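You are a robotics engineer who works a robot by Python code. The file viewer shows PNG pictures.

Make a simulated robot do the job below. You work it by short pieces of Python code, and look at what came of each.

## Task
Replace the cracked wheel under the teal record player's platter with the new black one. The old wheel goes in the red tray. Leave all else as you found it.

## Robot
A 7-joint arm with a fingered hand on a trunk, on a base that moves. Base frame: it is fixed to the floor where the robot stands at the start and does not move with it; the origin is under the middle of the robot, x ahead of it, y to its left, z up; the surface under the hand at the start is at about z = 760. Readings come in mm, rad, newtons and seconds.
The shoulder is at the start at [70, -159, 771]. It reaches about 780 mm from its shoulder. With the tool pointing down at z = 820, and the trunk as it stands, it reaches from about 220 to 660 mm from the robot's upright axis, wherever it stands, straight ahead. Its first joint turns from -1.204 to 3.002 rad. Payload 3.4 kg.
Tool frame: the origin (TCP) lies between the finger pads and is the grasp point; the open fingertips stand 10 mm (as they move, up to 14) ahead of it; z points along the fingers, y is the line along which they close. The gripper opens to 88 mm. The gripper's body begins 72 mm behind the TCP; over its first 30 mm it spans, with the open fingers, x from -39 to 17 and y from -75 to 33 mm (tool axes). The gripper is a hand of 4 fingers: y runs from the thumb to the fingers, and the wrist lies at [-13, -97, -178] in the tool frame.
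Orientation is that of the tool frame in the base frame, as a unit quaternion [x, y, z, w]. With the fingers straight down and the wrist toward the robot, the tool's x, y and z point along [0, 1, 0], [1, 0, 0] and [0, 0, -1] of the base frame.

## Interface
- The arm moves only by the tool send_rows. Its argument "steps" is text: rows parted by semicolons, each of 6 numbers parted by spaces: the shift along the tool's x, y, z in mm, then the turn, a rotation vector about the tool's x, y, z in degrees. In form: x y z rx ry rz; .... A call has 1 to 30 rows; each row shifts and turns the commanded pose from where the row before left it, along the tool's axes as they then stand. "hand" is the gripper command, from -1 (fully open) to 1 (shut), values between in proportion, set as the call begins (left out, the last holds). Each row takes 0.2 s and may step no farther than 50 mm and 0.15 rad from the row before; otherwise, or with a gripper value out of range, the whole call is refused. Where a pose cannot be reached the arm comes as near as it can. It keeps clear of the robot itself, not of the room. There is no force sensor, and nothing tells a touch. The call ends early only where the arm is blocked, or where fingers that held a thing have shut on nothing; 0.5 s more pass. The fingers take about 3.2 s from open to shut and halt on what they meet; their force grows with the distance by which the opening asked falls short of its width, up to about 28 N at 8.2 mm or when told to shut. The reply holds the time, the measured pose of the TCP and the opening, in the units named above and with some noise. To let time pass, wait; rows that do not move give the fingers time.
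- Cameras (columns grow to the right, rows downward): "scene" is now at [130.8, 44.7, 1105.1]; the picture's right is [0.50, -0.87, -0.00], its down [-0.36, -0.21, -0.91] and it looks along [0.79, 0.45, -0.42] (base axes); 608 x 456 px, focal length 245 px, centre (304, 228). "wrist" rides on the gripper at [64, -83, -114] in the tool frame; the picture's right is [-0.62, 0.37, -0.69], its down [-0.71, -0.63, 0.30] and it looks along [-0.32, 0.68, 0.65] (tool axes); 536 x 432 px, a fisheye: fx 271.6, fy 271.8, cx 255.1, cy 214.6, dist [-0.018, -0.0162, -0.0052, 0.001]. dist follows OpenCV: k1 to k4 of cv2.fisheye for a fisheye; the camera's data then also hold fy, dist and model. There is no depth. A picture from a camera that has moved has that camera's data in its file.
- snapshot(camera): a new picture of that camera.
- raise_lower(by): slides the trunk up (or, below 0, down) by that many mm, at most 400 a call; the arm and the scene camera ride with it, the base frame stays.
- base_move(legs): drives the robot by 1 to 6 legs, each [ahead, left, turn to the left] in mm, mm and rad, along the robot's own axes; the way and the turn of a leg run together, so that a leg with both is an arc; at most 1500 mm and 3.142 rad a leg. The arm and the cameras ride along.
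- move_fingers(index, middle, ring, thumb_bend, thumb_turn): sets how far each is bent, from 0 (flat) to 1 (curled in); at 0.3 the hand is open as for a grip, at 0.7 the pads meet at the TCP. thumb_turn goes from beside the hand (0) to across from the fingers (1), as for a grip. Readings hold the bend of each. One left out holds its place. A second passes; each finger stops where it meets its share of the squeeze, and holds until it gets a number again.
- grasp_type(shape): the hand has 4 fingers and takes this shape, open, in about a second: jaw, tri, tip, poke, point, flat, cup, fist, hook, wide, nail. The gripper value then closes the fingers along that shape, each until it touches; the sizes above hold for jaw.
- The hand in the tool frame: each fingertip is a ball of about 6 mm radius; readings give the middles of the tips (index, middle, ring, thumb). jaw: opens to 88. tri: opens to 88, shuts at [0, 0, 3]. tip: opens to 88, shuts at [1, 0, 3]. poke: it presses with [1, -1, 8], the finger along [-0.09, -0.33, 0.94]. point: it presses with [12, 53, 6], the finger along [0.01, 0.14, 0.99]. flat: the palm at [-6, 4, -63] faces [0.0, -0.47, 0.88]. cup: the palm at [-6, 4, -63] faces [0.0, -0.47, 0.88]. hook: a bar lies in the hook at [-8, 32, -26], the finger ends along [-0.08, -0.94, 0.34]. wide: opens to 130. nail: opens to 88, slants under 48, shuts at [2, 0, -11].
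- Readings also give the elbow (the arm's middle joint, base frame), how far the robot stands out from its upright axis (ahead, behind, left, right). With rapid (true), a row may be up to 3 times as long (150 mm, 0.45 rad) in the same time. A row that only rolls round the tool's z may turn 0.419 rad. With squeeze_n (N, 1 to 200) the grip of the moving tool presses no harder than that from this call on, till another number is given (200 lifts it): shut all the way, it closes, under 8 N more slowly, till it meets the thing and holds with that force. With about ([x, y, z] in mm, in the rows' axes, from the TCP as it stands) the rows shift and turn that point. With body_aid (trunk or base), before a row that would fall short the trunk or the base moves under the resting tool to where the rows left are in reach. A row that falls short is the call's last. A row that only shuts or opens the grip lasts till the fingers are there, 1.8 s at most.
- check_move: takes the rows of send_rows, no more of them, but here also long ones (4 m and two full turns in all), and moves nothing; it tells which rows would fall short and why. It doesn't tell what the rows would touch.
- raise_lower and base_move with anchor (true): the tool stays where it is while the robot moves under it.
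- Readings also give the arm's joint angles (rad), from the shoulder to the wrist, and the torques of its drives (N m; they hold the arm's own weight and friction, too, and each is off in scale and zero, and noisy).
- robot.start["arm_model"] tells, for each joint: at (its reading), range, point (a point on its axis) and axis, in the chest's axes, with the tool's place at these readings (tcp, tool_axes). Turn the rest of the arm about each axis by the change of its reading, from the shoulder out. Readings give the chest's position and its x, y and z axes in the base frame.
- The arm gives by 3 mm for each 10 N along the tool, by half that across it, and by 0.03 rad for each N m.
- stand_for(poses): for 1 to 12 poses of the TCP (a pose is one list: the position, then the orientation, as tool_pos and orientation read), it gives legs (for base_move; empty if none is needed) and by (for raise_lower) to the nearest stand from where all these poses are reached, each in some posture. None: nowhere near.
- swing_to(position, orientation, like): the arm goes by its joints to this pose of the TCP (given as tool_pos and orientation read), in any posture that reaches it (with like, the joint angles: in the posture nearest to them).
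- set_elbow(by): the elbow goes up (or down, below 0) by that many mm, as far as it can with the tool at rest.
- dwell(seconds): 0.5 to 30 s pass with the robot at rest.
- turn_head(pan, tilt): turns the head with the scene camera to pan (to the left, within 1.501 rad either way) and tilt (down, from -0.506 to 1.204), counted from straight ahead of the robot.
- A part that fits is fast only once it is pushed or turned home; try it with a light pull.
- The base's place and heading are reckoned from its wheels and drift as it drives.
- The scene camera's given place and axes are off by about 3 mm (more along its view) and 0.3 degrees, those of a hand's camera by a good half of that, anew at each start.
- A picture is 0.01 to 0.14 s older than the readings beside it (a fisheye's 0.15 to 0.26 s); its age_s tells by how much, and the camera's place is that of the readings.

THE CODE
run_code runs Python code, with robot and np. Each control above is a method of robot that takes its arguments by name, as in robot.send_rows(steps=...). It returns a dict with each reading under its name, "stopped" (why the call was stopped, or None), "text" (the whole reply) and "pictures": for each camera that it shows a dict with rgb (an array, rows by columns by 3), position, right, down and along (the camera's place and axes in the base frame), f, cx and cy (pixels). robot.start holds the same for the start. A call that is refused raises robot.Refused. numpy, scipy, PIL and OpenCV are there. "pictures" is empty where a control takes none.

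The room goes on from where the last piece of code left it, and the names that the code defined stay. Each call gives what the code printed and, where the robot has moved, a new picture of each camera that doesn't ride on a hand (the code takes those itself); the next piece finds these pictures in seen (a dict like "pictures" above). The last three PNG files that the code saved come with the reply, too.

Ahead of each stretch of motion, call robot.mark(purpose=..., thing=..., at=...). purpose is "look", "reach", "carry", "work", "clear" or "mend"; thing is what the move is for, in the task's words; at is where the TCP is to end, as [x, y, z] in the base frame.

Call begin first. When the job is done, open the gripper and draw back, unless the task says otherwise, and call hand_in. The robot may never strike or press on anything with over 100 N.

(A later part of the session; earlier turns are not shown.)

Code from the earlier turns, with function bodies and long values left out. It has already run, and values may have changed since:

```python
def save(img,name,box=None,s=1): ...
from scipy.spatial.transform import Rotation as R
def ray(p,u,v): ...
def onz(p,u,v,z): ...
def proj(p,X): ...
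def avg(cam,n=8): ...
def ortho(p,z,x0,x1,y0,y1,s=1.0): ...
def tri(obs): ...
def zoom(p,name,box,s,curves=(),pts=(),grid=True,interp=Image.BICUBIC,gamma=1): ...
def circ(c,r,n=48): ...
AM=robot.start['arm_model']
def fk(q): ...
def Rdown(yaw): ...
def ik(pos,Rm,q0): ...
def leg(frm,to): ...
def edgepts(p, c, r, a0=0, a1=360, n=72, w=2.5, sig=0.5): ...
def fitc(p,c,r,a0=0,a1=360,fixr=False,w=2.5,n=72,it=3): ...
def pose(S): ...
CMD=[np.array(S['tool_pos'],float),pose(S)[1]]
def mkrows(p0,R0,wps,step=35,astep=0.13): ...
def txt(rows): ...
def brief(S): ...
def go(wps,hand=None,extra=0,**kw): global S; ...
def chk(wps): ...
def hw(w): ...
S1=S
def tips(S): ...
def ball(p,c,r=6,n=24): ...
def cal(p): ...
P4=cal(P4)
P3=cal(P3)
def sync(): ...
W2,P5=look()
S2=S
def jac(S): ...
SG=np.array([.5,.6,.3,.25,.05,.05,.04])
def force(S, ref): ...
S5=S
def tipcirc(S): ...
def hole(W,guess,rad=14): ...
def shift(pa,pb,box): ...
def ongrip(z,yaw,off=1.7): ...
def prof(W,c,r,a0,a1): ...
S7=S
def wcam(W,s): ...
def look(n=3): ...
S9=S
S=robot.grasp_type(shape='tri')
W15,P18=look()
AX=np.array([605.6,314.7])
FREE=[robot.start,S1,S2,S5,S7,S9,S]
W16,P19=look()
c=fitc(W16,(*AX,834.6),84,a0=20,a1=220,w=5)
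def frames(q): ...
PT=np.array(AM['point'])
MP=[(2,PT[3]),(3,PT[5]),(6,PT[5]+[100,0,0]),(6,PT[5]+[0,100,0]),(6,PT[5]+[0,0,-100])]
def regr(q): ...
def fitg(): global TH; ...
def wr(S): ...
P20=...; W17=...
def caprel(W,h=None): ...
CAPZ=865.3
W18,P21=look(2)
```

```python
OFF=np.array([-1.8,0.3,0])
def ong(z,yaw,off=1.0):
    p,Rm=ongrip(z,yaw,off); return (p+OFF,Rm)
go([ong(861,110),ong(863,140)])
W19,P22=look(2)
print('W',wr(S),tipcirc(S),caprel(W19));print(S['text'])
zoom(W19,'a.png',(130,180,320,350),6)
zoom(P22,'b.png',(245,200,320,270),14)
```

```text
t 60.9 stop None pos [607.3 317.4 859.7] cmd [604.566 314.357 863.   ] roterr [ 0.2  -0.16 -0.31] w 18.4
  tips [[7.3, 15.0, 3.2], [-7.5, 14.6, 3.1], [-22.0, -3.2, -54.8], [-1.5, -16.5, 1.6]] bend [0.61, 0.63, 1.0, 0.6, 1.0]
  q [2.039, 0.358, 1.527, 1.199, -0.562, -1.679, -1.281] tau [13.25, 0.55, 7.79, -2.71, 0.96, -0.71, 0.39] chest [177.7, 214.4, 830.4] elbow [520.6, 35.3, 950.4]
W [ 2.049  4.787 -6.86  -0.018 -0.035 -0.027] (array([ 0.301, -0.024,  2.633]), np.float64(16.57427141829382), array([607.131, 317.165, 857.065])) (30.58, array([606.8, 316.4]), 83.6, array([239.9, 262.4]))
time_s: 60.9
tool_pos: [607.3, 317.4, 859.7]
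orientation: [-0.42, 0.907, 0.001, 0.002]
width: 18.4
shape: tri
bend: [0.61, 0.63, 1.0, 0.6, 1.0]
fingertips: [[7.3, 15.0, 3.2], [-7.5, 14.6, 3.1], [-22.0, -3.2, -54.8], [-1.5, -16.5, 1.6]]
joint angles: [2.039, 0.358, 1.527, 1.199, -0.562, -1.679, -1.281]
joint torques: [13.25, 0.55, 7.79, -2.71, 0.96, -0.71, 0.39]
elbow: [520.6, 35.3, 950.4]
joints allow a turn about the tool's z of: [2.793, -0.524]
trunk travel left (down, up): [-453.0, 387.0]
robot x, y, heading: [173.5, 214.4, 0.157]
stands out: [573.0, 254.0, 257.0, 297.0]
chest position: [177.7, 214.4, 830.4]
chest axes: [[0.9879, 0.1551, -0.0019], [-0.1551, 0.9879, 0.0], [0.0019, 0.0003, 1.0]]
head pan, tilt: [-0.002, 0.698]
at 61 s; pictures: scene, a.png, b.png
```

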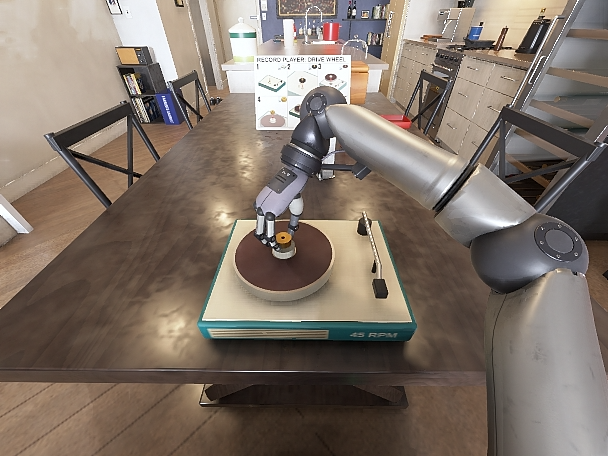

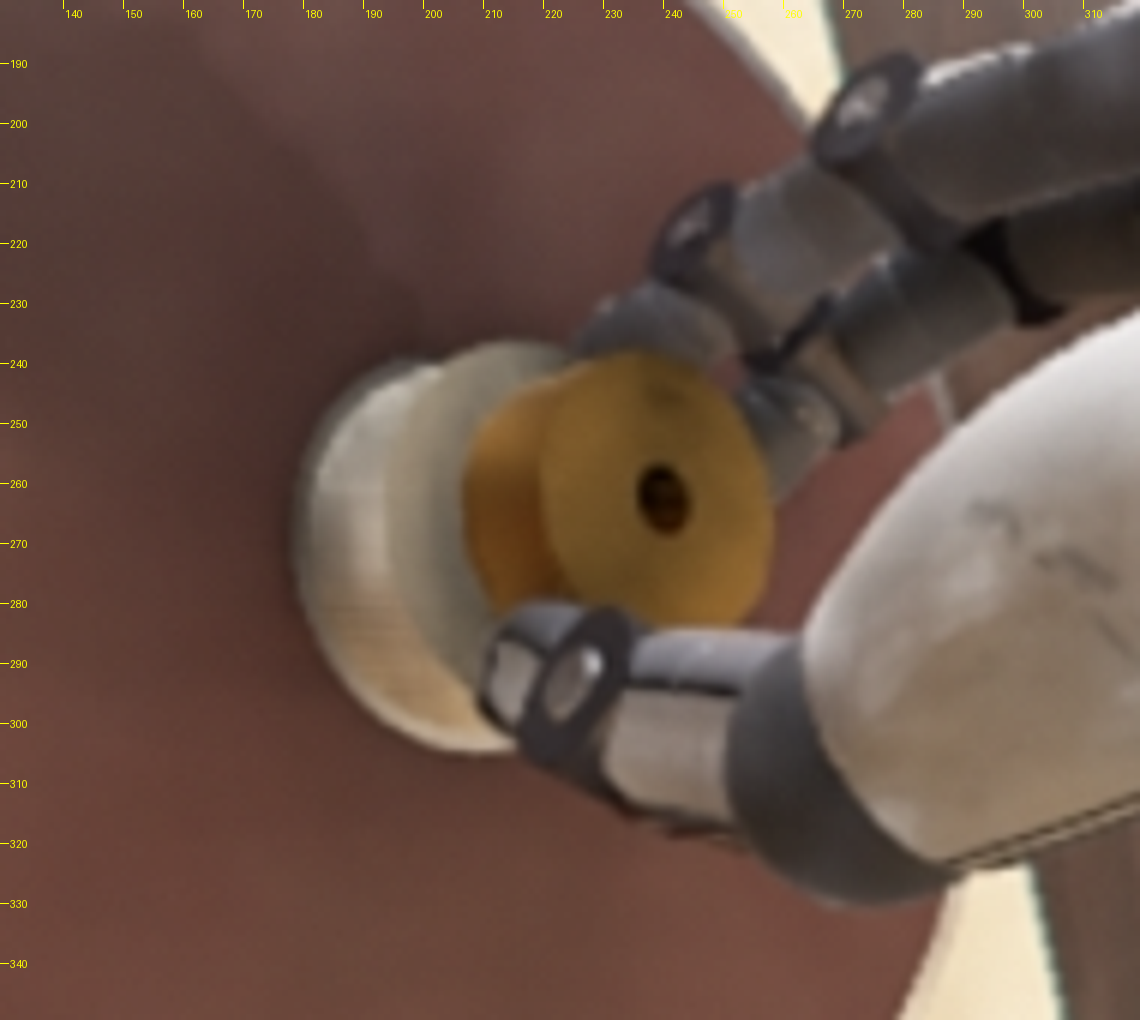

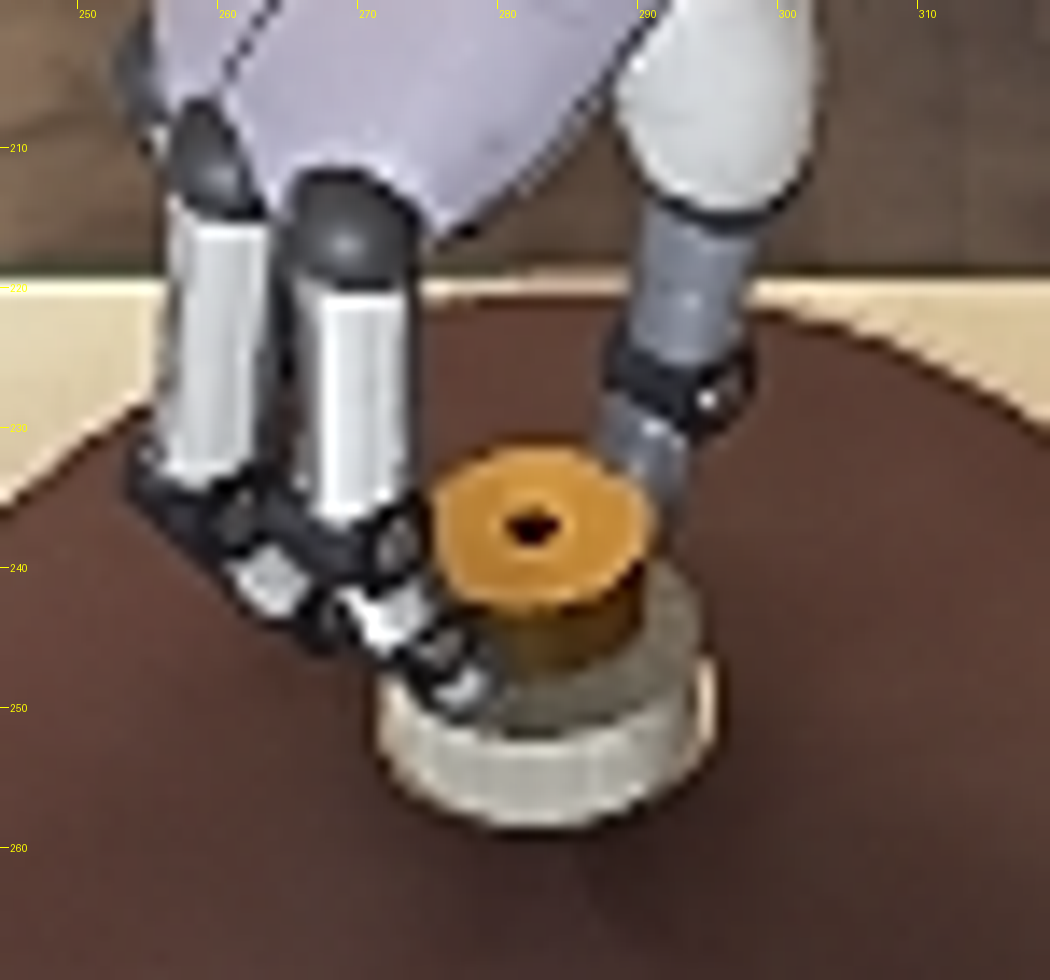

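```python
def yawof(Rm): return np.degrees(np.arctan2(Rm[1,1],Rm[0,1]))
def send(rows,hand=None,**kw):
    global S
    if hand is not None: kw['hand']=float(hand)
    S=robot.send_rows(steps=txt(rows),**kw)
    p,Rm=CMD
    for r_ in rows:
        p=p+Rm@np.array(r_[:3],float);Rm=Rm@R.from_rotvec(np.radians(r_[3:])).as_matrix()
    CMD[0],CMD[1]=p,Rm
    if S['stopped']: print(S['text']); CMD[0],CMD[1]=pose(S)
    brief(S)
def rollrows(deg,step):
    n=int(np.ceil(abs(deg)/step)); return [np.array([0,0,0,0,0,-deg/n])]*n
Z6=np.zeros(6)
send([np.array([0,0,2.5,0,0,0]),Z6,Z6,Z6,Z6],hand=hw(41))
FREE.append(S);fitg();print(wr(S))
send(rollrows(-145,18))
FREE.append(S);fitg();print(wr(S))
W20,P23=look(3);c=caprel(W20);print(c,pose(S)[1].T@(np.r_[c[1],S['tool_pos'][2]]-pose(S)[0]))
def capscene(P):
    c=fitc(P,(*AX,834.6),84,a0=70,a1=290,w=4,n=120)
    h=hole(P,proj(P,(*AX,CAPZ)),2) 
    k=fitc(P,(*c[0][:2],CAPZ),14,w=1.5)
    h=proj(P,k[0]);d=ray(P,*h);t=((c[0]-P['position'])[:2]@d[:2])/(d[:2]@d[:2]);X=P['position']+t*d
    return round(float((X-c[0])[2]),2)
for P in (P3,P4,P5,P18,P20,P21,P22): print(capscene(cal(P)),end=' ')
zoom(W20,'a.png',(130,180,320,350),6)
```

```text
t 62.4 stop None pos [606.2 316.  860.5] cmd [604.566 314.357 860.5  ] roterr [ 0.2  -0.16 -0.2 ] w 41.0
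  tips [[6.8, 27.7, 2.6], [-8.4, 27.3, 2.7], [-21.1, -6.1, -47.4], [-0.7, -26.9, 1.9]] bend [0.51, 0.51, 0.95, 0.5, 1.0]
  q [2.039, 0.36, 1.525, 1.203, -0.56, -1.679, -1.283] tau [11.55, -0.42, 6.05, -2.39, 0.33, 0.16, 0.24] chest [176.1, 213.7, 831.0] elbow [520.6, 35.3, 950.4]
[-0.171  0.272 -0.596 -0.005 -0.02  -0.001]
t 64.8 stop None pos [603.9 313.3 858.8] cmd [604.566 314.357 860.5  ] roterr [ 0.   -0.   -0.11] w 41.0
  tips [[6.8, 27.7, 2.6], [-8.4, 27.3, 2.7], [-21.1, -6.1, -47.4], [-0.7, -26.9, 1.9]] bend [0.51, 0.51, 0.95, 0.5, 1.0]
  q [2.754, 0.246, 0.998, 1.817, -1.138, -1.227, 1.506] tau [7.06, 0.88, 3.59, -5.26, -0.4, 0.05, 0.26] chest [175.7, 213.6, 830.6] elbow [393.5, 41.3, 1080.4]
[ 0.427  0.376 -0.839 -0.018 -0.038  0.034]
(31.27, array([604.5, 313.9]), 82.9, array([242.6, 261.6])) [0.651 0.544 0.   ]
30.3 30.38 30.48 30.68 30.92 31.03 31.02
at 65 s; pictures: scene, a.png
```

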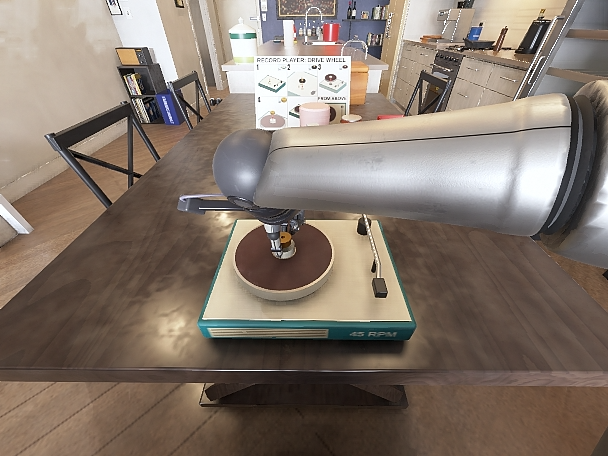

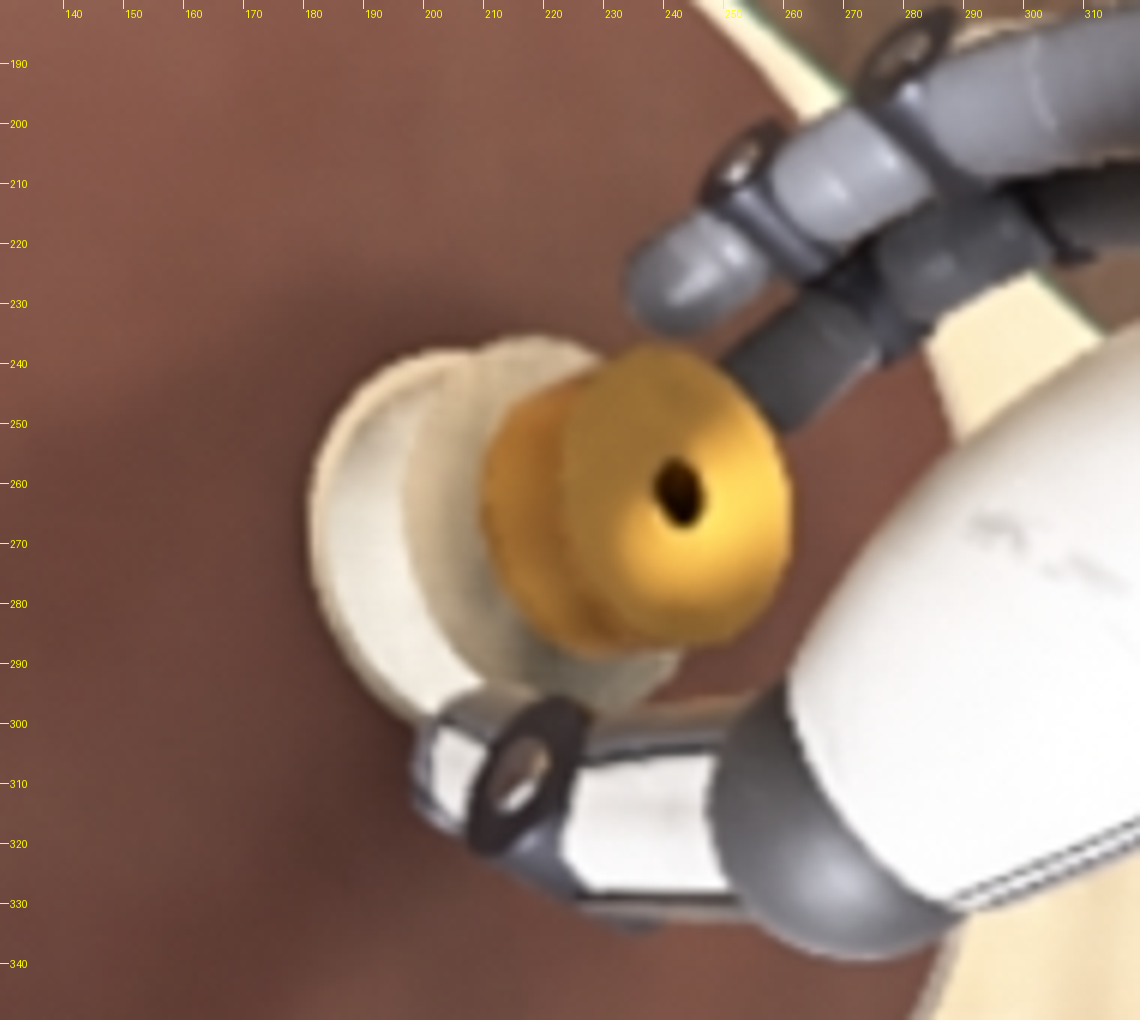

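```python
def unscrew(deg=150):
    send([Z6],hand=1,squeeze_n=12)
    if S['width']>21.5: send([Z6])
    print('grip',wr(S),tipcirc(S))
    send(rollrows(deg,15)+[np.array([0,0,-3.5,0,0,0])])
    W,P=look(2)
    print('W',wr(S),tipcirc(S),caprel(W),capscene(P))
    zoom(W,'a.png',(130,180,320,350),6)
    zoom(P,'b.png',(245,200,320,270),14)
    return W,P
W21,P24=unscrew()
```

```text
t 66.7 stop None pos [605.  315.3 861. ] cmd [604.566 314.357 860.5  ] roterr [ 0.   -0.   -0.11] w 18.1
  tips [[8.1, 14.8, 4.3], [-7.9, 13.6, 2.9], [-21.0, -6.7, -50.6], [-0.2, -18.0, 3.4]] bend [0.61, 0.62, 0.99, 0.61, 1.0]
  q [2.754, 0.246, 0.998, 1.815, -1.136, -1.227, 1.503] tau [6.8, 1.59, 4.21, -4.83, -0.32, 0.2, 0.26] chest [175.9, 213.7, 830.6] elbow [393.5, 41.3, 1080.4]
grip [ 0.986 -0.374 -0.584 -0.013 -0.002  0.012] (array([ 1.233, -0.913,  3.533]), np.float64(17.147440854340633), array([604.201, 316.61 , 857.467]))
t 69.3 stop None pos [606.2 316.7 860.3] cmd [604.566 314.357 864.   ] roterr [ 0.31 -0.1   0.13] w 17.4
  tips [[8.1, 14.8, 4.3], [-7.9, 13.6, 2.9], [-19.9, -4.0, -54.7], [0.3, -17.0, 2.9]] bend [0.61, 0.62, 1.0, 0.61, 1.0]
  q [1.986, 0.321, 1.611, 1.145, -0.611, -1.772, -1.326] tau [13.61, 0.71, 6.91, -2.18, 0.77, -0.91, 0.36] chest [178.9, 214.9, 829.9] elbow [527.3, 47.3, 942.0]
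W [ 1.942  5.371 -4.713 -0.012  0.005 -0.049] (array([ 1.192, -0.362,  3.367]), np.float64(16.661673475619562), array([605.821, 315.533, 856.926])) (31.22, array([605.6, 316.3]), 83.7, array([240.9, 262.4])) 31.18
at 69 s; pictures: scene, a.png, b.png
```

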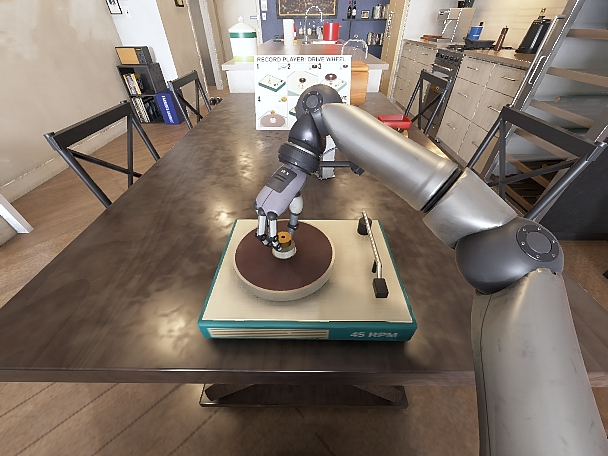

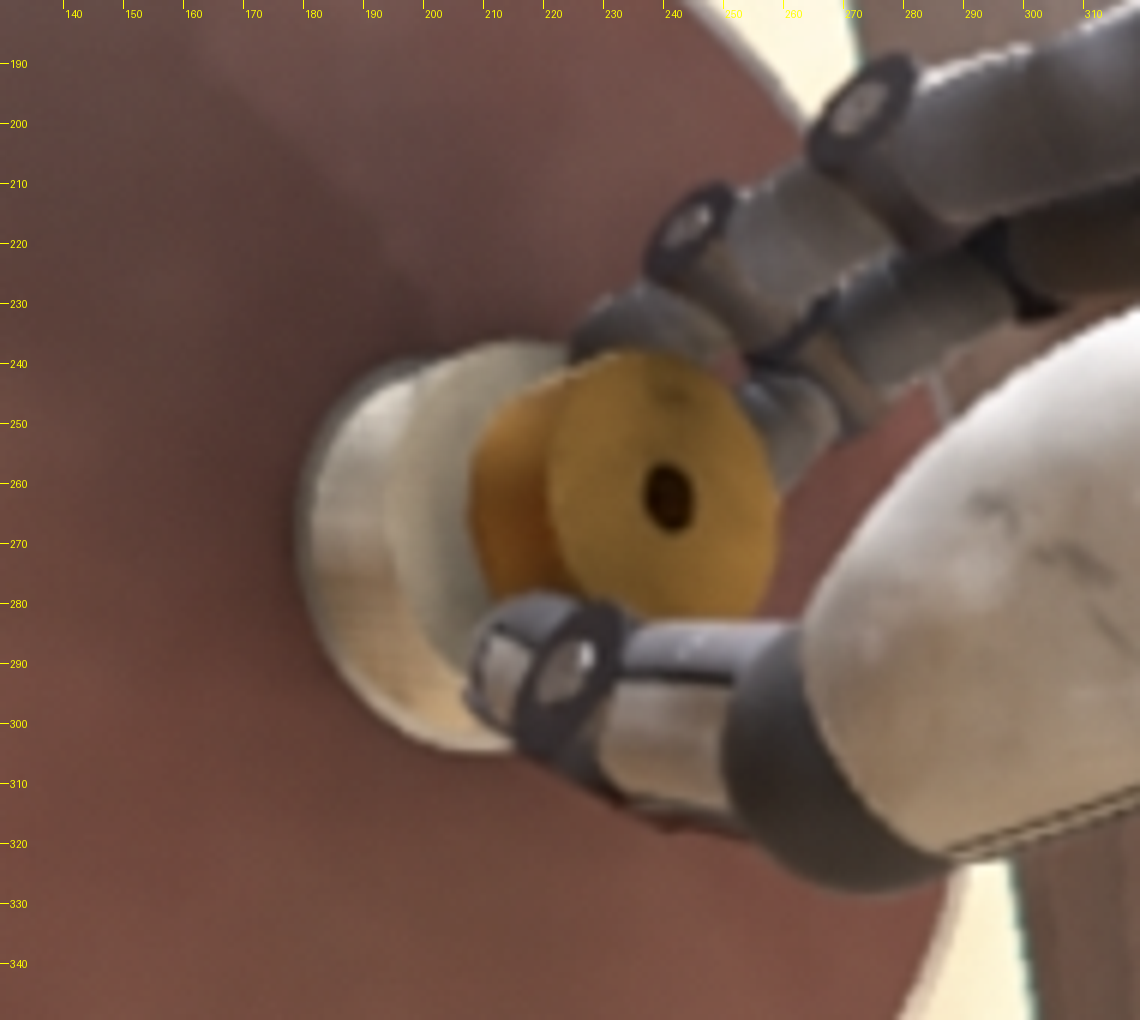

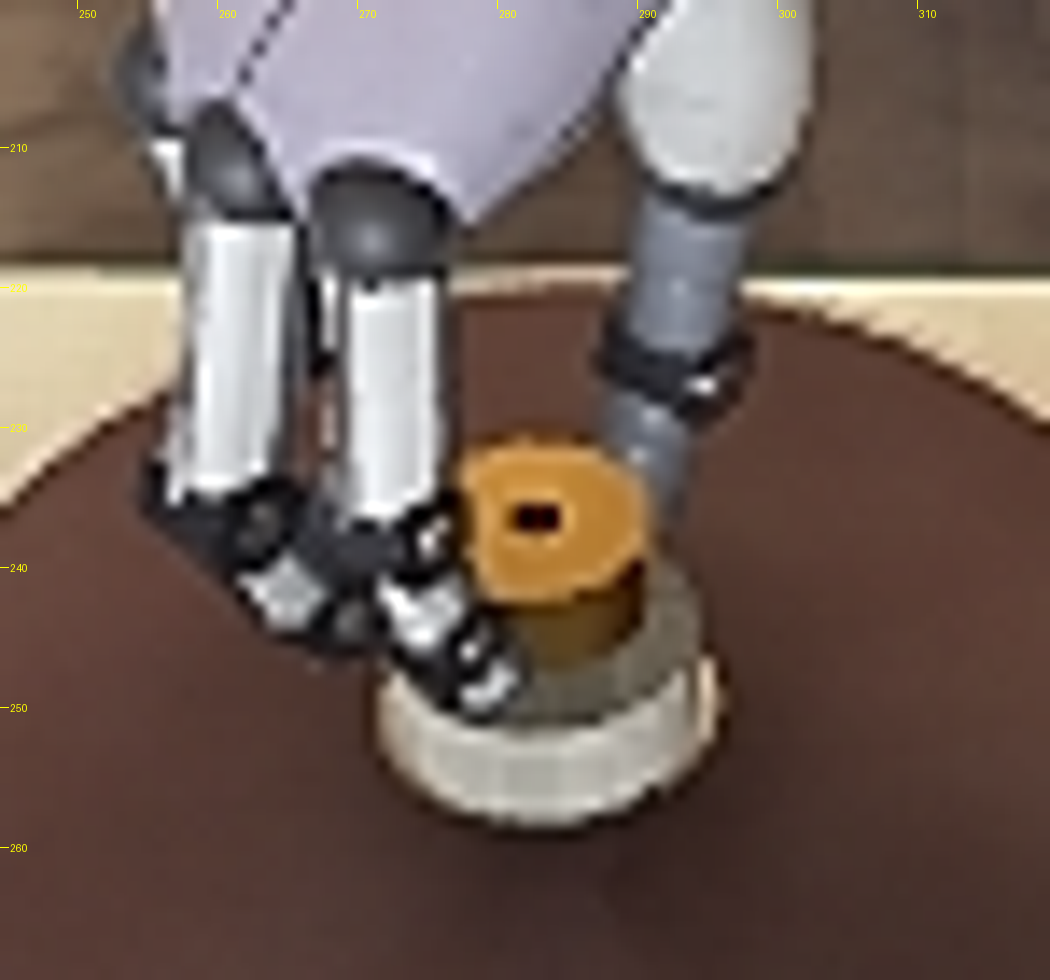

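```python
TURNED=300
def windback(deg=150,dz=2.9,dxy=(0,0)):
    d=CMD[1].T@np.r_[dxy,-dz]
    send([np.r_[d,0,0,0],Z6,Z6]+rollrows(-deg,19),hand=hw(40))
last=31.22
for k in range(2):
    windback(dxy=(0.6,1.0) if k==0 else (0,0))
    FREE.append(S);fitg()
    W22,P25=unscrew();TURNED+=150;CAPZ+=0.6
    cr=caprel(W22)[0]
    if S['stopped'] or cr-last>1.6 or wr(S)[2]>-2.5: break
    last=cr
print(TURNED)
```

```text
t 72.3 stop None pos [605.  316.1 861.2] cmd [605.166 315.357 861.1  ] roterr [ 0.15 -0.17 -0.27] w 39.2
  tips [[7.0, 26.3, 3.3], [-7.8, 26.6, 3.8], [-21.0, -6.2, -46.3], [-0.2, -26.9, 3.0]] bend [0.52, 0.52, 0.95, 0.52, 1.0]
  q [2.756, 0.239, 0.993, 1.81, -1.131, -1.222, 1.504] tau [7.33, 2.1, 3.6, -5.2, -0.46, 0.01, 0.21] chest [175.9, 214.0, 829.8] elbow [392.0, 46.6, 1082.6]
t 73.9 stop None pos [605.1 315.9 861.3] cmd [605.166 315.357 861.1  ] roterr [ 0.08 -0.08 -0.11] w 20.3
  tips [[8.0, 15.2, 3.7], [-6.8, 14.6, 3.4], [-21.0, -5.9, -49.7], [-0.3, -18.2, 1.4]] bend [0.62, 0.61, 0.98, 0.6, 1.0]
  q [2.756, 0.241, 0.993, 1.81, -1.131, -1.22, 1.501] tau [6.92, 1.6, 3.96, -5.24, -0.54, 0.11, 0.2] chest [176.0, 214.0, 829.8] elbow [396.9, 41.4, 1081.0]
grip [ 0.132  0.069 -1.177  0.015 -0.009 -0.025] (array([ 1.239, -0.851,  2.833]), np.float64(17.41703987288877), array([604.367, 317.213, 858.467]))
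t 76.6 stop None pos [605.7 315.9 861.8] cmd [605.166 315.357 864.6  ] roterr [-0.06  0.36 -0.08] w 19.2
  tips [[8.0, 15.2, 3.7], [-7.1, 15.1, 3.9], [-21.3, -3.7, -55.4], [0.0, -16.8, 2.2]] bend [0.61, 0.61, 1.0, 0.6, 1.0]
  q [1.977, 0.318, 1.623, 1.14, -0.618, -1.78, -1.316] tau [14.12, -0.47, 7.26, -2.55, 0.63, 0.4, 0.16] chest [177.2, 213.8, 830.5] elbow [527.5, 49.1, 940.0]
W [-1.231 -0.479 -4.975  0.001  0.036 -0.058] (array([0.55 , 0.063, 3.267]), np.float64(16.871485238570884), array([605.312, 315.483, 858.536])) (31.83, array([605.8, 316.7]), 84.1, array([241.6, 264.2])) 31.68
t 79.4 stop None pos [606.3 315.4 862.8] cmd [605.166 315.357 861.7  ] roterr [ 0.08 -0.08 -0.27] w 40.1
  tips [[7.9, 26.3, 2.9], [-7.8, 26.1, 2.6], [-20.7, -5.3, -46.6], [-0.6, -27.4, 1.4]] bend [0.52, 0.52, 0.95, 0.52, 1.0]
  q [2.747, 0.243, 1.007, 1.799, -1.138, -1.239, 1.504] tau [7.3, 1.07, 3.76, -5.03, -0.43, 0.04, 0.27] chest [175.8, 213.4, 830.0] elbow [396.9, 41.3, 1081.4]
t 81.3 stop None pos [604.4 315.7 861.1] cmd [605.166 315.357 861.7  ] roterr [ 0.08 -0.08 -0.27] w 21.2
  tips [[7.4, 15.9, 3.5], [-7.3, 17.5, 3.4], [-21.4, -6.6, -51.9], [-0.4, -16.6, 2.5]] bend [0.61, 0.61, 0.99, 0.6, 1.0]
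  q [2.747, 0.241, 1.007, 1.803, -1.138, -1.237, 1.506] tau [7.34, 1.65, 4.0, -5.1, -0.46, 0.12, 0.23] chest [175.9, 213.4, 830.0] elbow [395.6, 42.4, 1078.0]
grip [ 0.511 -0.069 -1.145 -0.003 -0.007 -0.01 ] (array([-1.671,  0.891,  3.133]), np.float64(17.537068083051714), array([605.138, 313.959, 857.965]))
t 84.0 stop None pos [605.9 314.7 862.4] cmd [605.166 315.357 865.2  ] roterr [ 0.25  0.26 -0.08] w 20.7
  tips [[7.0, 15.7, 3.3], [-7.4, 17.7, 3.6], [-21.0, -3.4, -55.4], [1.2, -15.9, 2.7]] bend [0.61, 0.6, 1.0, 0.6, 1.0]
  q [1.969, 0.319, 1.642, 1.136, -0.628, -1.787, -1.309] tau [13.99, 0.07, 7.19, -3.35, 0.12, 0.72, 0.06] chest [176.0, 213.2, 829.8] elbow [529.2, 49.9, 938.6]
W [-4.785 -0.83  -5.285  0.002  0.04  -0.066] (array([-2.368,  1.087,  3.2  ]), np.float64(17.358002285889764), array([606.357, 317.277, 859.209])) (32.41, array([606.2, 316.2]), 83.5, array([242.4, 264.8])) 32.24
600
at 84 s; pictures: scene, a.png, b.png
```

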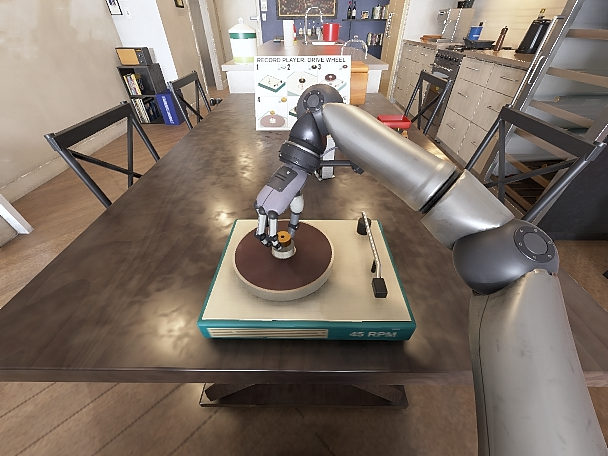

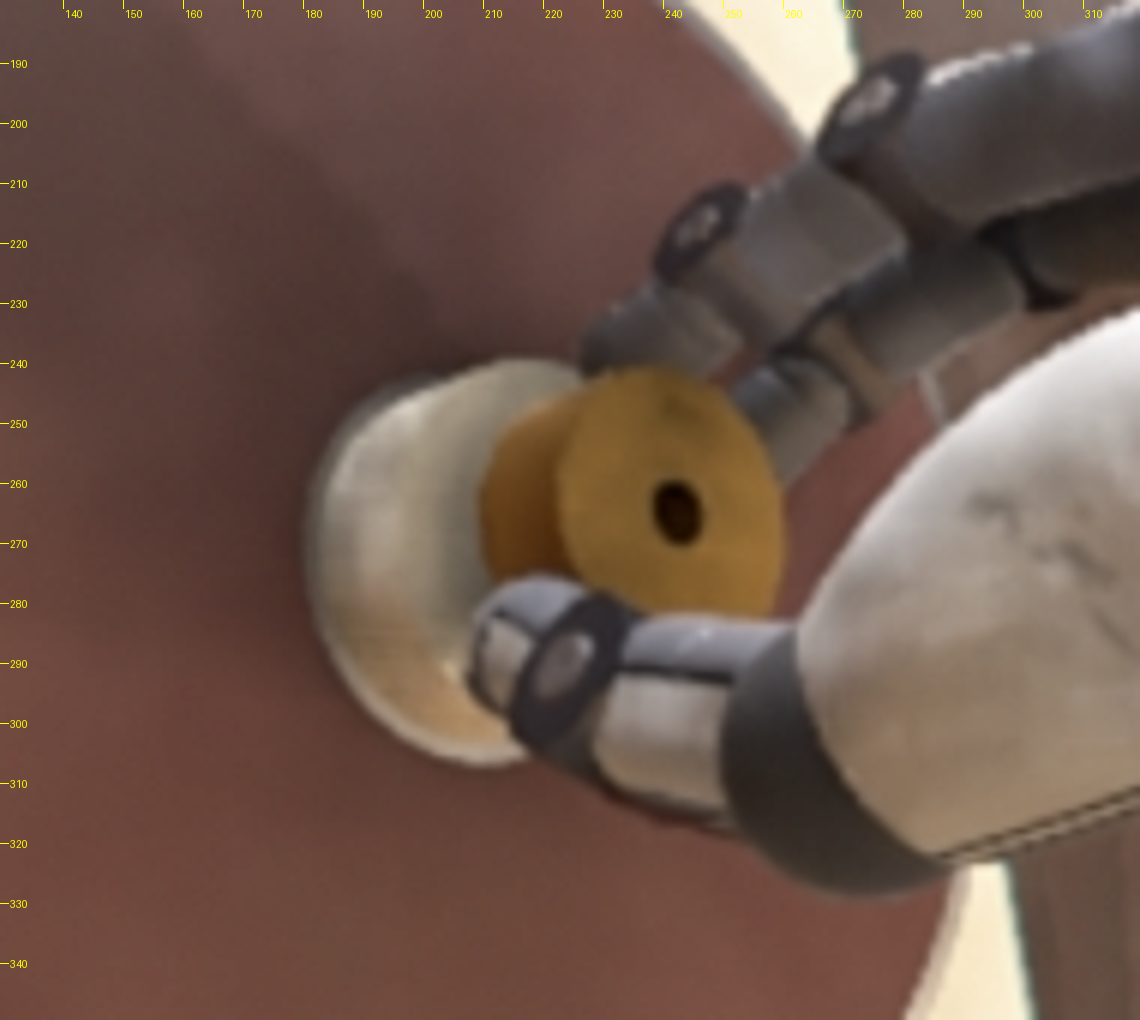

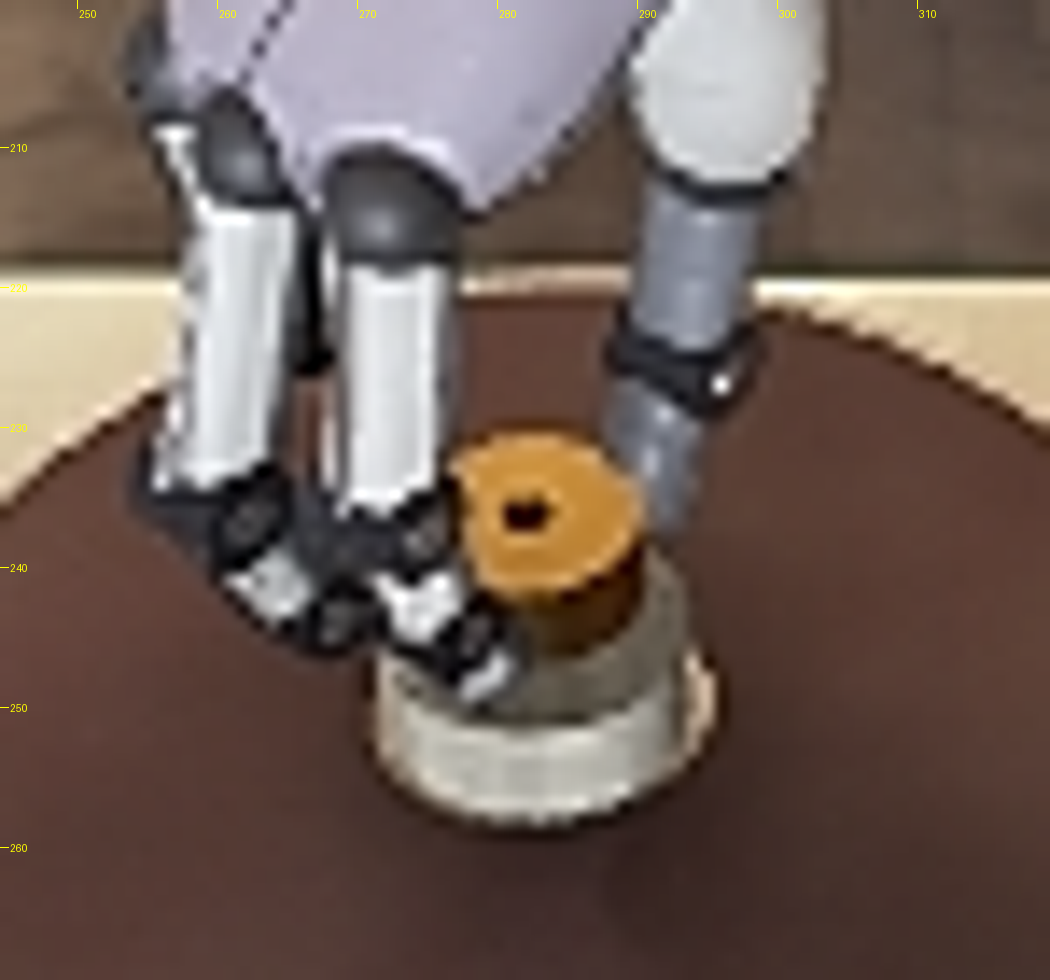

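```python
last=32.41
for k in range(3):
    windback()
    FREE.append(S);fitg()
    W22,P25=unscrew();TURNED+=150;CAPZ+=0.6
    cr=caprel(W22)[0]
    if S['stopped'] or cr-last>1.3 or cr-last<0.2 or wr(S)[2]>-3: break
    last=cr
print(TURNED)
```

```text
t 86.8 stop None pos [604.9 315.5 861.6] cmd [605.166 315.357 862.3  ] roterr [ 0.08 -0.08 -0.27] w 39.4
  tips [[8.0, 25.7, 3.8], [-6.9, 26.2, 2.5], [-20.9, -6.1, -47.3], [-0.2, -26.0, 2.5]] bend [0.51, 0.52, 0.95, 0.51, 1.0]
  q [2.752, 0.243, 1.002, 1.803, -1.129, -1.232, 1.497] tau [7.29, 1.03, 3.66, -5.16, -0.4, 0.04, 0.27] chest [175.8, 213.3, 829.8] elbow [395.0, 44.7, 1079.7]
t 88.7 stop None pos [605.2 315.5 861.3] cmd [605.166 315.357 862.3  ] roterr [ 0.01  0.16 -0.11] w 17.6
  tips [[8.4, 14.7, 4.4], [-7.8, 14.8, 2.9], [-21.5, -6.2, -52.2], [-0.5, -17.4, 2.6]] bend [0.61, 0.62, 0.99, 0.61, 1.0]
  q [2.752, 0.243, 1.0, 1.803, -1.131, -1.232, 1.497] tau [7.33, 1.4, 4.46, -4.93, -0.26, 0.31, 0.24] chest [176.0, 213.2, 829.8] elbow [395.0, 44.7, 1079.7]
grip [ 1.351 -1.138 -0.925  0.    -0.003 -0.019] (array([ 0.207, -0.312,  3.3  ]), np.float64(17.102392994877846), array([604.898, 315.734, 858.001]))
t 91.4 stop None pos [605.4 316.7 863.4] cmd [605.166 315.357 865.8  ] roterr [ 0.   -0.   -0.33] w 17.2
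  tips [[9.3, 15.1, 3.1], [-7.8, 14.8, 2.9], [-21.1, -4.2, -54.9], [1.5, -17.3, 2.4]] bend [0.61, 0.62, 1.0, 0.6, 1.0]
  q [1.983, 0.318, 1.62, 1.14, -0.618, -1.777, -1.314] tau [14.2, 0.64, 7.12, -3.04, 0.44, -0.18, 0.29] chest [177.5, 214.9, 830.4] elbow [528.1, 48.2, 944.8]
W [-1.584  2.87  -5.688  0.022  0.014 -0.012] (array([ 1.013, -0.044,  2.8  ]), np.float64(17.26298668747622), array([604.85 , 315.848, 860.6  ])) (32.67, array([605.3, 316.9]), 84.3, array([240.1, 264.1])) 32.34
t 94.2 stop None pos [605.4 316.7 861.6] cmd [605.166 315.357 862.9  ] roterr [ 0.   -0.   -0.27] w 40.2
  tips [[7.8, 25.6, 2.6], [-6.6, 26.0, 2.8], [-20.8, -6.5, -46.8], [-0.5, -26.6, 2.8]] bend [0.52, 0.52, 0.95, 0.53, 1.0]
  q [2.765, 0.232, 0.99, 1.801, -1.117, -1.223, 1.496] tau [7.23, 1.17, 3.53, -5.18, -0.42, 0.06, 0.27] chest [176.0, 214.7, 830.0] elbow [392.6, 48.2, 1082.4]
t 96.1 stop None pos [605.1 314.7 863.1] cmd [605.166 315.357 862.9  ] roterr [ 0.   -0.   -0.27] w 19.4
  tips [[7.6, 15.3, 2.6], [-8.2, 15.8, 3.2], [-21.2, -6.1, -51.9], [-0.4, -17.3, 2.8]] bend [0.62, 0.61, 0.99, 0.61, 1.0]
  q [2.765, 0.232, 0.99, 1.801, -1.119, -1.223, 1.496] tau [6.89, 1.61, 3.48, -5.26, -0.69, -0.03, 0.19] chest [175.9, 214.9, 830.0] elbow [392.6, 48.2, 1082.4]
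grip [-0.766  0.72  -0.838  0.025  0.005 -0.03 ] (array([-0.79 ,  0.077,  2.867]), np.float64(17.38158144301562), array([605.104, 313.907, 860.233]))
t 98.8 stop None pos [605.6 314.3 863.5] cmd [605.166 315.357 866.4  ] roterr [ 0.31  0.16 -0.08] w 17.5
  tips [[7.9, 14.8, 4.0], [-6.7, 15.5, 4.1], [-20.4, -4.2, -54.7], [0.8, -16.3, 2.7]] bend [0.61, 0.6, 1.0, 0.62, 1.0]
  q [1.99, 0.318, 1.613, 1.133, -0.607, -1.78, -1.325] tau [13.89, -0.53, 7.32, -2.47, 0.53, 0.87, 0.14] chest [177.8, 212.8, 829.6] elbow [527.1, 49.5, 942.7]
W [-1.946 -2.602 -4.137  0.02   0.059 -0.024] (array([-0.113,  0.269,  3.6  ]), np.float64(16.59415367393281), array([605.435, 314.567, 859.902])) (32.96, array([605.1, 315.9]), 83.9, array([241.9, 263.4])) 32.76
t 101.6 stop None pos [605.  315.4 863.4] cmd [605.166 315.357 863.5  ] roterr [-0.09 -0.24 -0.27] w 39.2
  tips [[6.6, 25.3, 3.8], [-7.1, 25.6, 3.8], [-21.2, -6.4, -45.9], [-0.2, -26.5, 3.0]] bend [0.51, 0.51, 0.95, 0.53, 1.0]
  q [2.735, 0.251, 1.023, 1.801, -1.152, -1.253, 1.508] tau [7.31, 0.98, 3.89, -5.26, -0.44, 0.04, 0.25] chest [175.5, 214.2, 830.1] elbow [399.8, 44.2, 1079.5]
t 103.3 stop None pos [606.1 316.  862.8] cmd [605.166 315.357 863.5  ] roterr [-0.17 -0.15 -0.11] w 18.0
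  tips [[7.4, 13.8, 3.9], [-5.8, 15.3, 3.0], [-20.7, -5.7, -50.4], [-0.7, -17.3, 1.6]] bend [0.62, 0.61, 0.98, 0.61, 1.0]
  q [2.735, 0.25, 1.023, 1.801, -1.154, -1.251, 1.508] tau [7.51, 1.83, 3.96, -5.11, -0.5, -0.09, 0.23] chest [175.7, 214.5, 830.1] elbow [399.8, 44.2, 1079.5]
grip [ 0.658  0.888 -1.489 -0.009 -0.002  0.005] (array([-0.926, -0.636,  2.833]), np.float64(16.665142230590774), array([605.391, 315.126, 859.967]))
t 105.9 stop None pos [605.6 315.1 863.6] cmd [605.166 315.357 867.   ] roterr [ 0.61  0.32 -0.08] w 17.3
  tips [[7.4, 15.3, 3.4], [-7.3, 16.2, 3.5], [-20.7, -2.6, -54.7], [0.9, -16.6, 1.7]] bend [0.61, 0.61, 1.0, 0.61, 1.0]
  q [1.963, 0.319, 1.651, 1.138, -0.632, -1.787, -1.307] tau [13.07, 0.14, 7.23, -3.28, 0.25, 0.64, 0.08] chest [175.9, 214.1, 830.1] elbow [529.6, 50.1, 938.8]
W [-3.907 -0.679 -4.509 -0.027  0.003 -0.067] (array([-0.891,  0.377,  2.867]), np.float64(17.07143104585066), array([605.788, 316.077, 860.742])) (33.53, array([606.2, 315.9]), 83.6, array([241.4, 265.2])) 33.59
1050
at 106 s; pictures: scene, a.png, b.png
```

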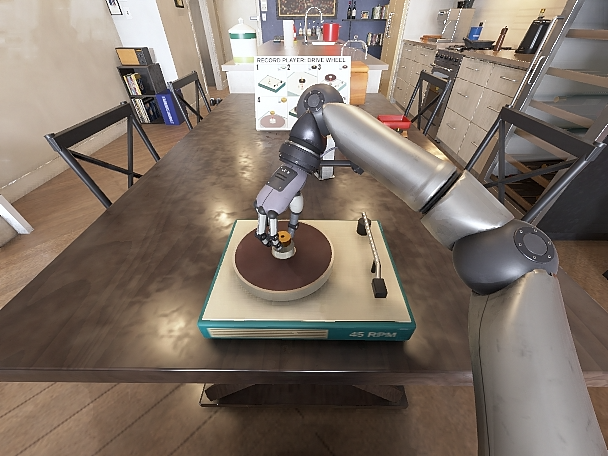

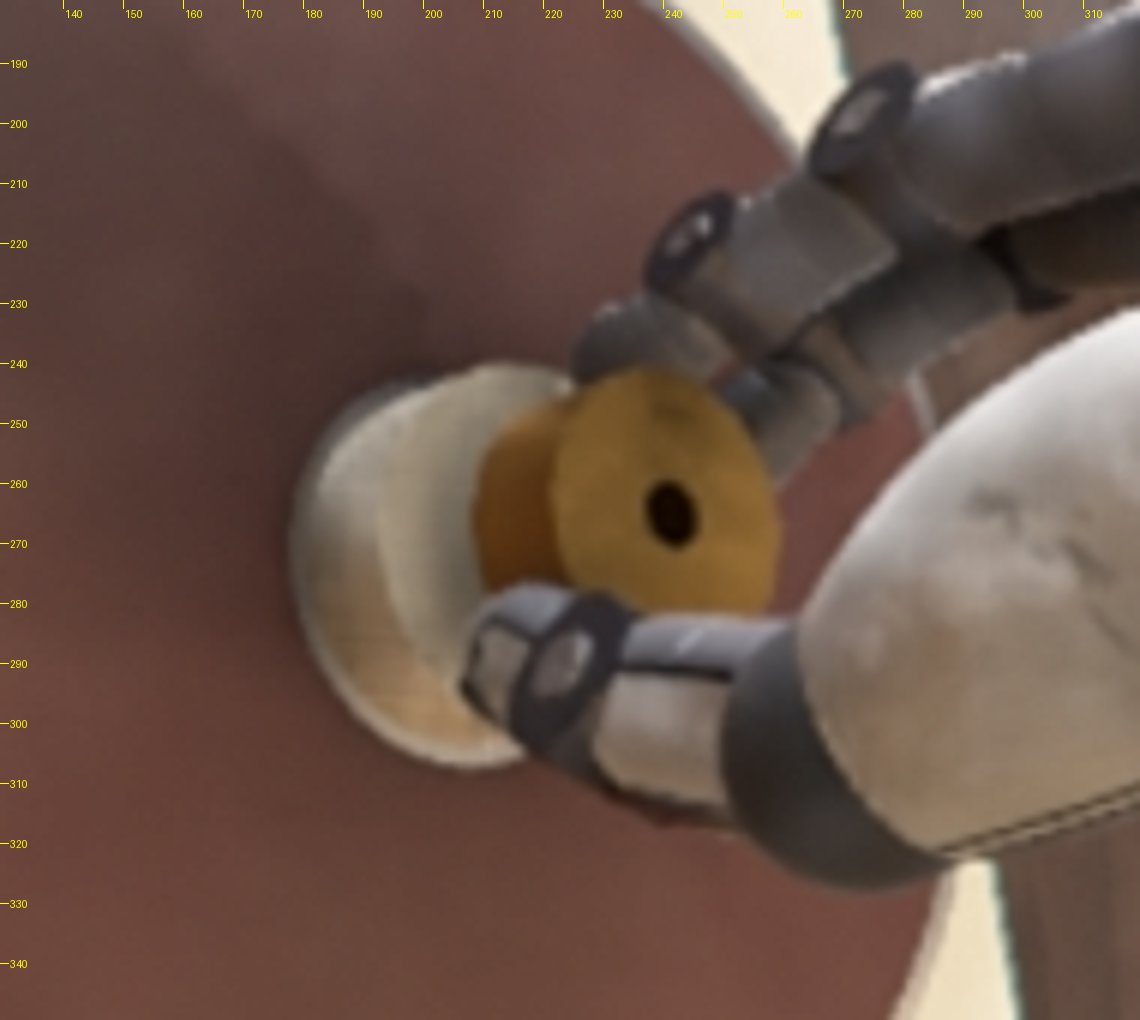

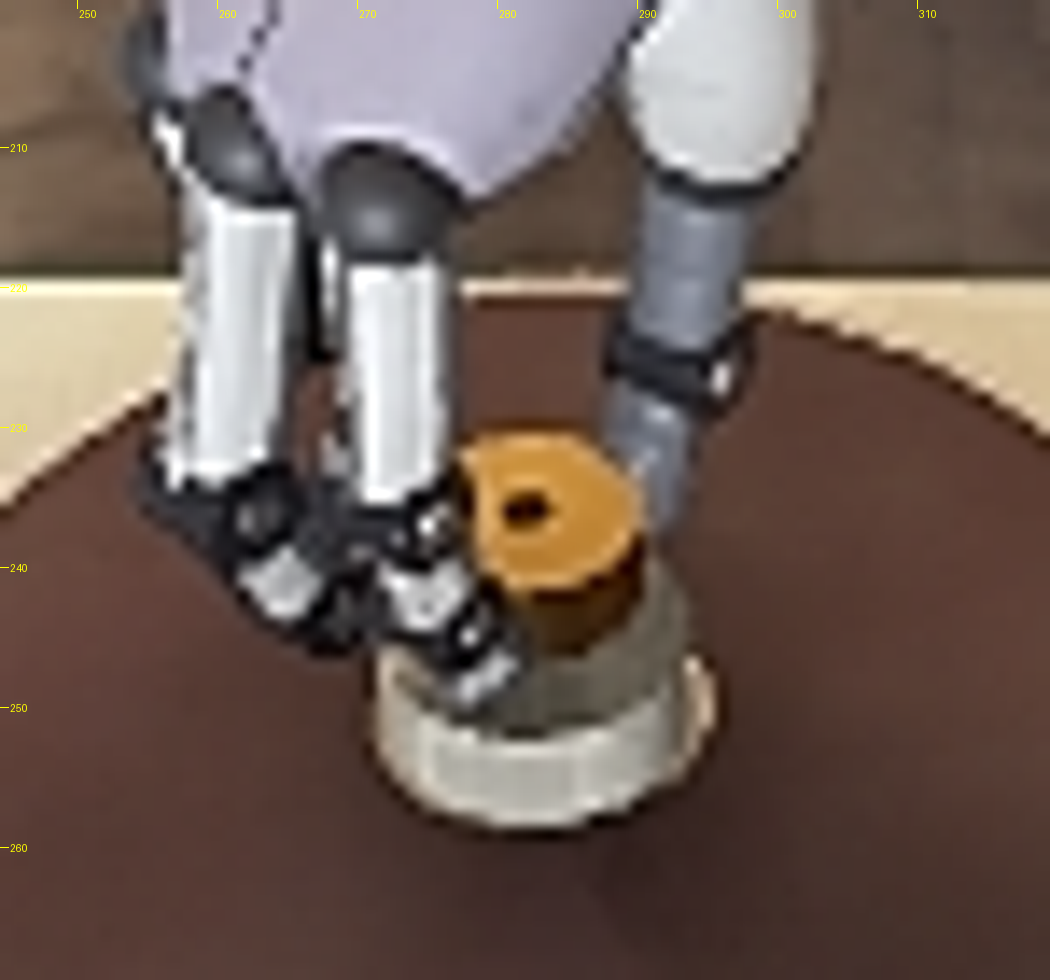

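```python
def brief(S):
    p,Rm=pose(S)
    print('t',S['time_s'],'stop',S['stopped'],'pos',p,'cmd',CMD[0].round(1),'yaw %.1f'%yawof(Rm),'w',S['width'])
last=33.53
for k in range(3):
    windback(dz=3.05)
    W22,P25=unscrew();TURNED+=150;CAPZ+=0.4
    cr=caprel(W22)[0]
    if S['stopped'] or cr-last>1.3 or cr-last<0.05 or wr(S)[2]>-3: break
    last=cr
print(TURNED)
```

```text
t 108.7 stop None pos [606.8 314.9 864.6] cmd [605.2 315.4 864. ] yaw -5.4 w 39.4
t 110.6 stop None pos [606.1 314.7 864.3] cmd [605.2 315.4 864. ] yaw -5.1 w 19.4
grip [-0.178 -1.169 -1.325  0.025 -0.035 -0.029] (array([-0.398,  0.156,  2.967]), np.float64(16.59961476101026), array([606.233, 314.285, 861.335]))
t 113.4 stop None pos [605.1 315.4 865.5] cmd [605.2 315.4 867.5] yaw 144.7 w 18.0
W [-1.035  1.272 -3.446  0.029  0.037  0.02 ] (array([-0.386, -0.149,  3.567]), np.float64(16.873931992405343), array([605.442, 315.635, 861.933])) (34.12, array([604.6, 316.5]), 84.3, array([240.3, 263.4])) 33.61
t 116.2 stop None pos [605.  316.  864.9] cmd [605.2 315.4 864.4] yaw -5.1 w 38.6
t 118.1 stop None pos [604.5 316.  864.4] cmd [605.2 315.4 864.4] yaw -5.0 w 20.4
grip [-1.441 -0.786 -1.497 -0.003  0.013 -0.019] (array([ 0.608, -0.334,  2.667]), np.float64(17.167268240681274), array([604.221, 316.635, 861.733]))
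t 120.8 stop None pos [605.7 316.6 865.5] cmd [605.2 315.4 867.9] yaw 144.8 w 19.3
W [-0.649 -0.368 -6.395  0.015  0.022 -0.028] (array([ 0.604, -0.07 ,  2.867]), np.float64(17.144163582876164), array([605.391, 316.063, 862.636])) (34.31, array([605.3, 317.3]), 84.0, array([240., 264.])) 34.1
t 123.6 stop None pos [604.8 315.6 866.9] cmd [605.2 315.4 864.9] yaw -5.4 w 39.2
t 125.5 stop None pos [606.7 316.1 866.3] cmd [605.2 315.4 864.9] yaw -5.1 w 18.9
grip [ 0.377 -0.398 -1.878  0.019  0.023 -0.016] (array([-1.295,  0.445,  3.333]), np.float64(17.385663719333404), array([607.033, 314.776, 862.965]))
t 128.2 stop None pos [604.5 314.9 867.4] cmd [605.2 315.4 868.4] yaw 145.1 w 17.7
W [-2.024 -0.162 -1.339  0.004  0.022 -0.042] (array([-0.709, -0.116,  3.167]), np.float64(16.794925468404777), array([605.001, 315.415, 864.233])) (37.47, array([604.3, 315.3]), 83.5, array([241.2, 265.3])) 37.89
1500
at 128 s; pictures: scene, a.png, b.png
```

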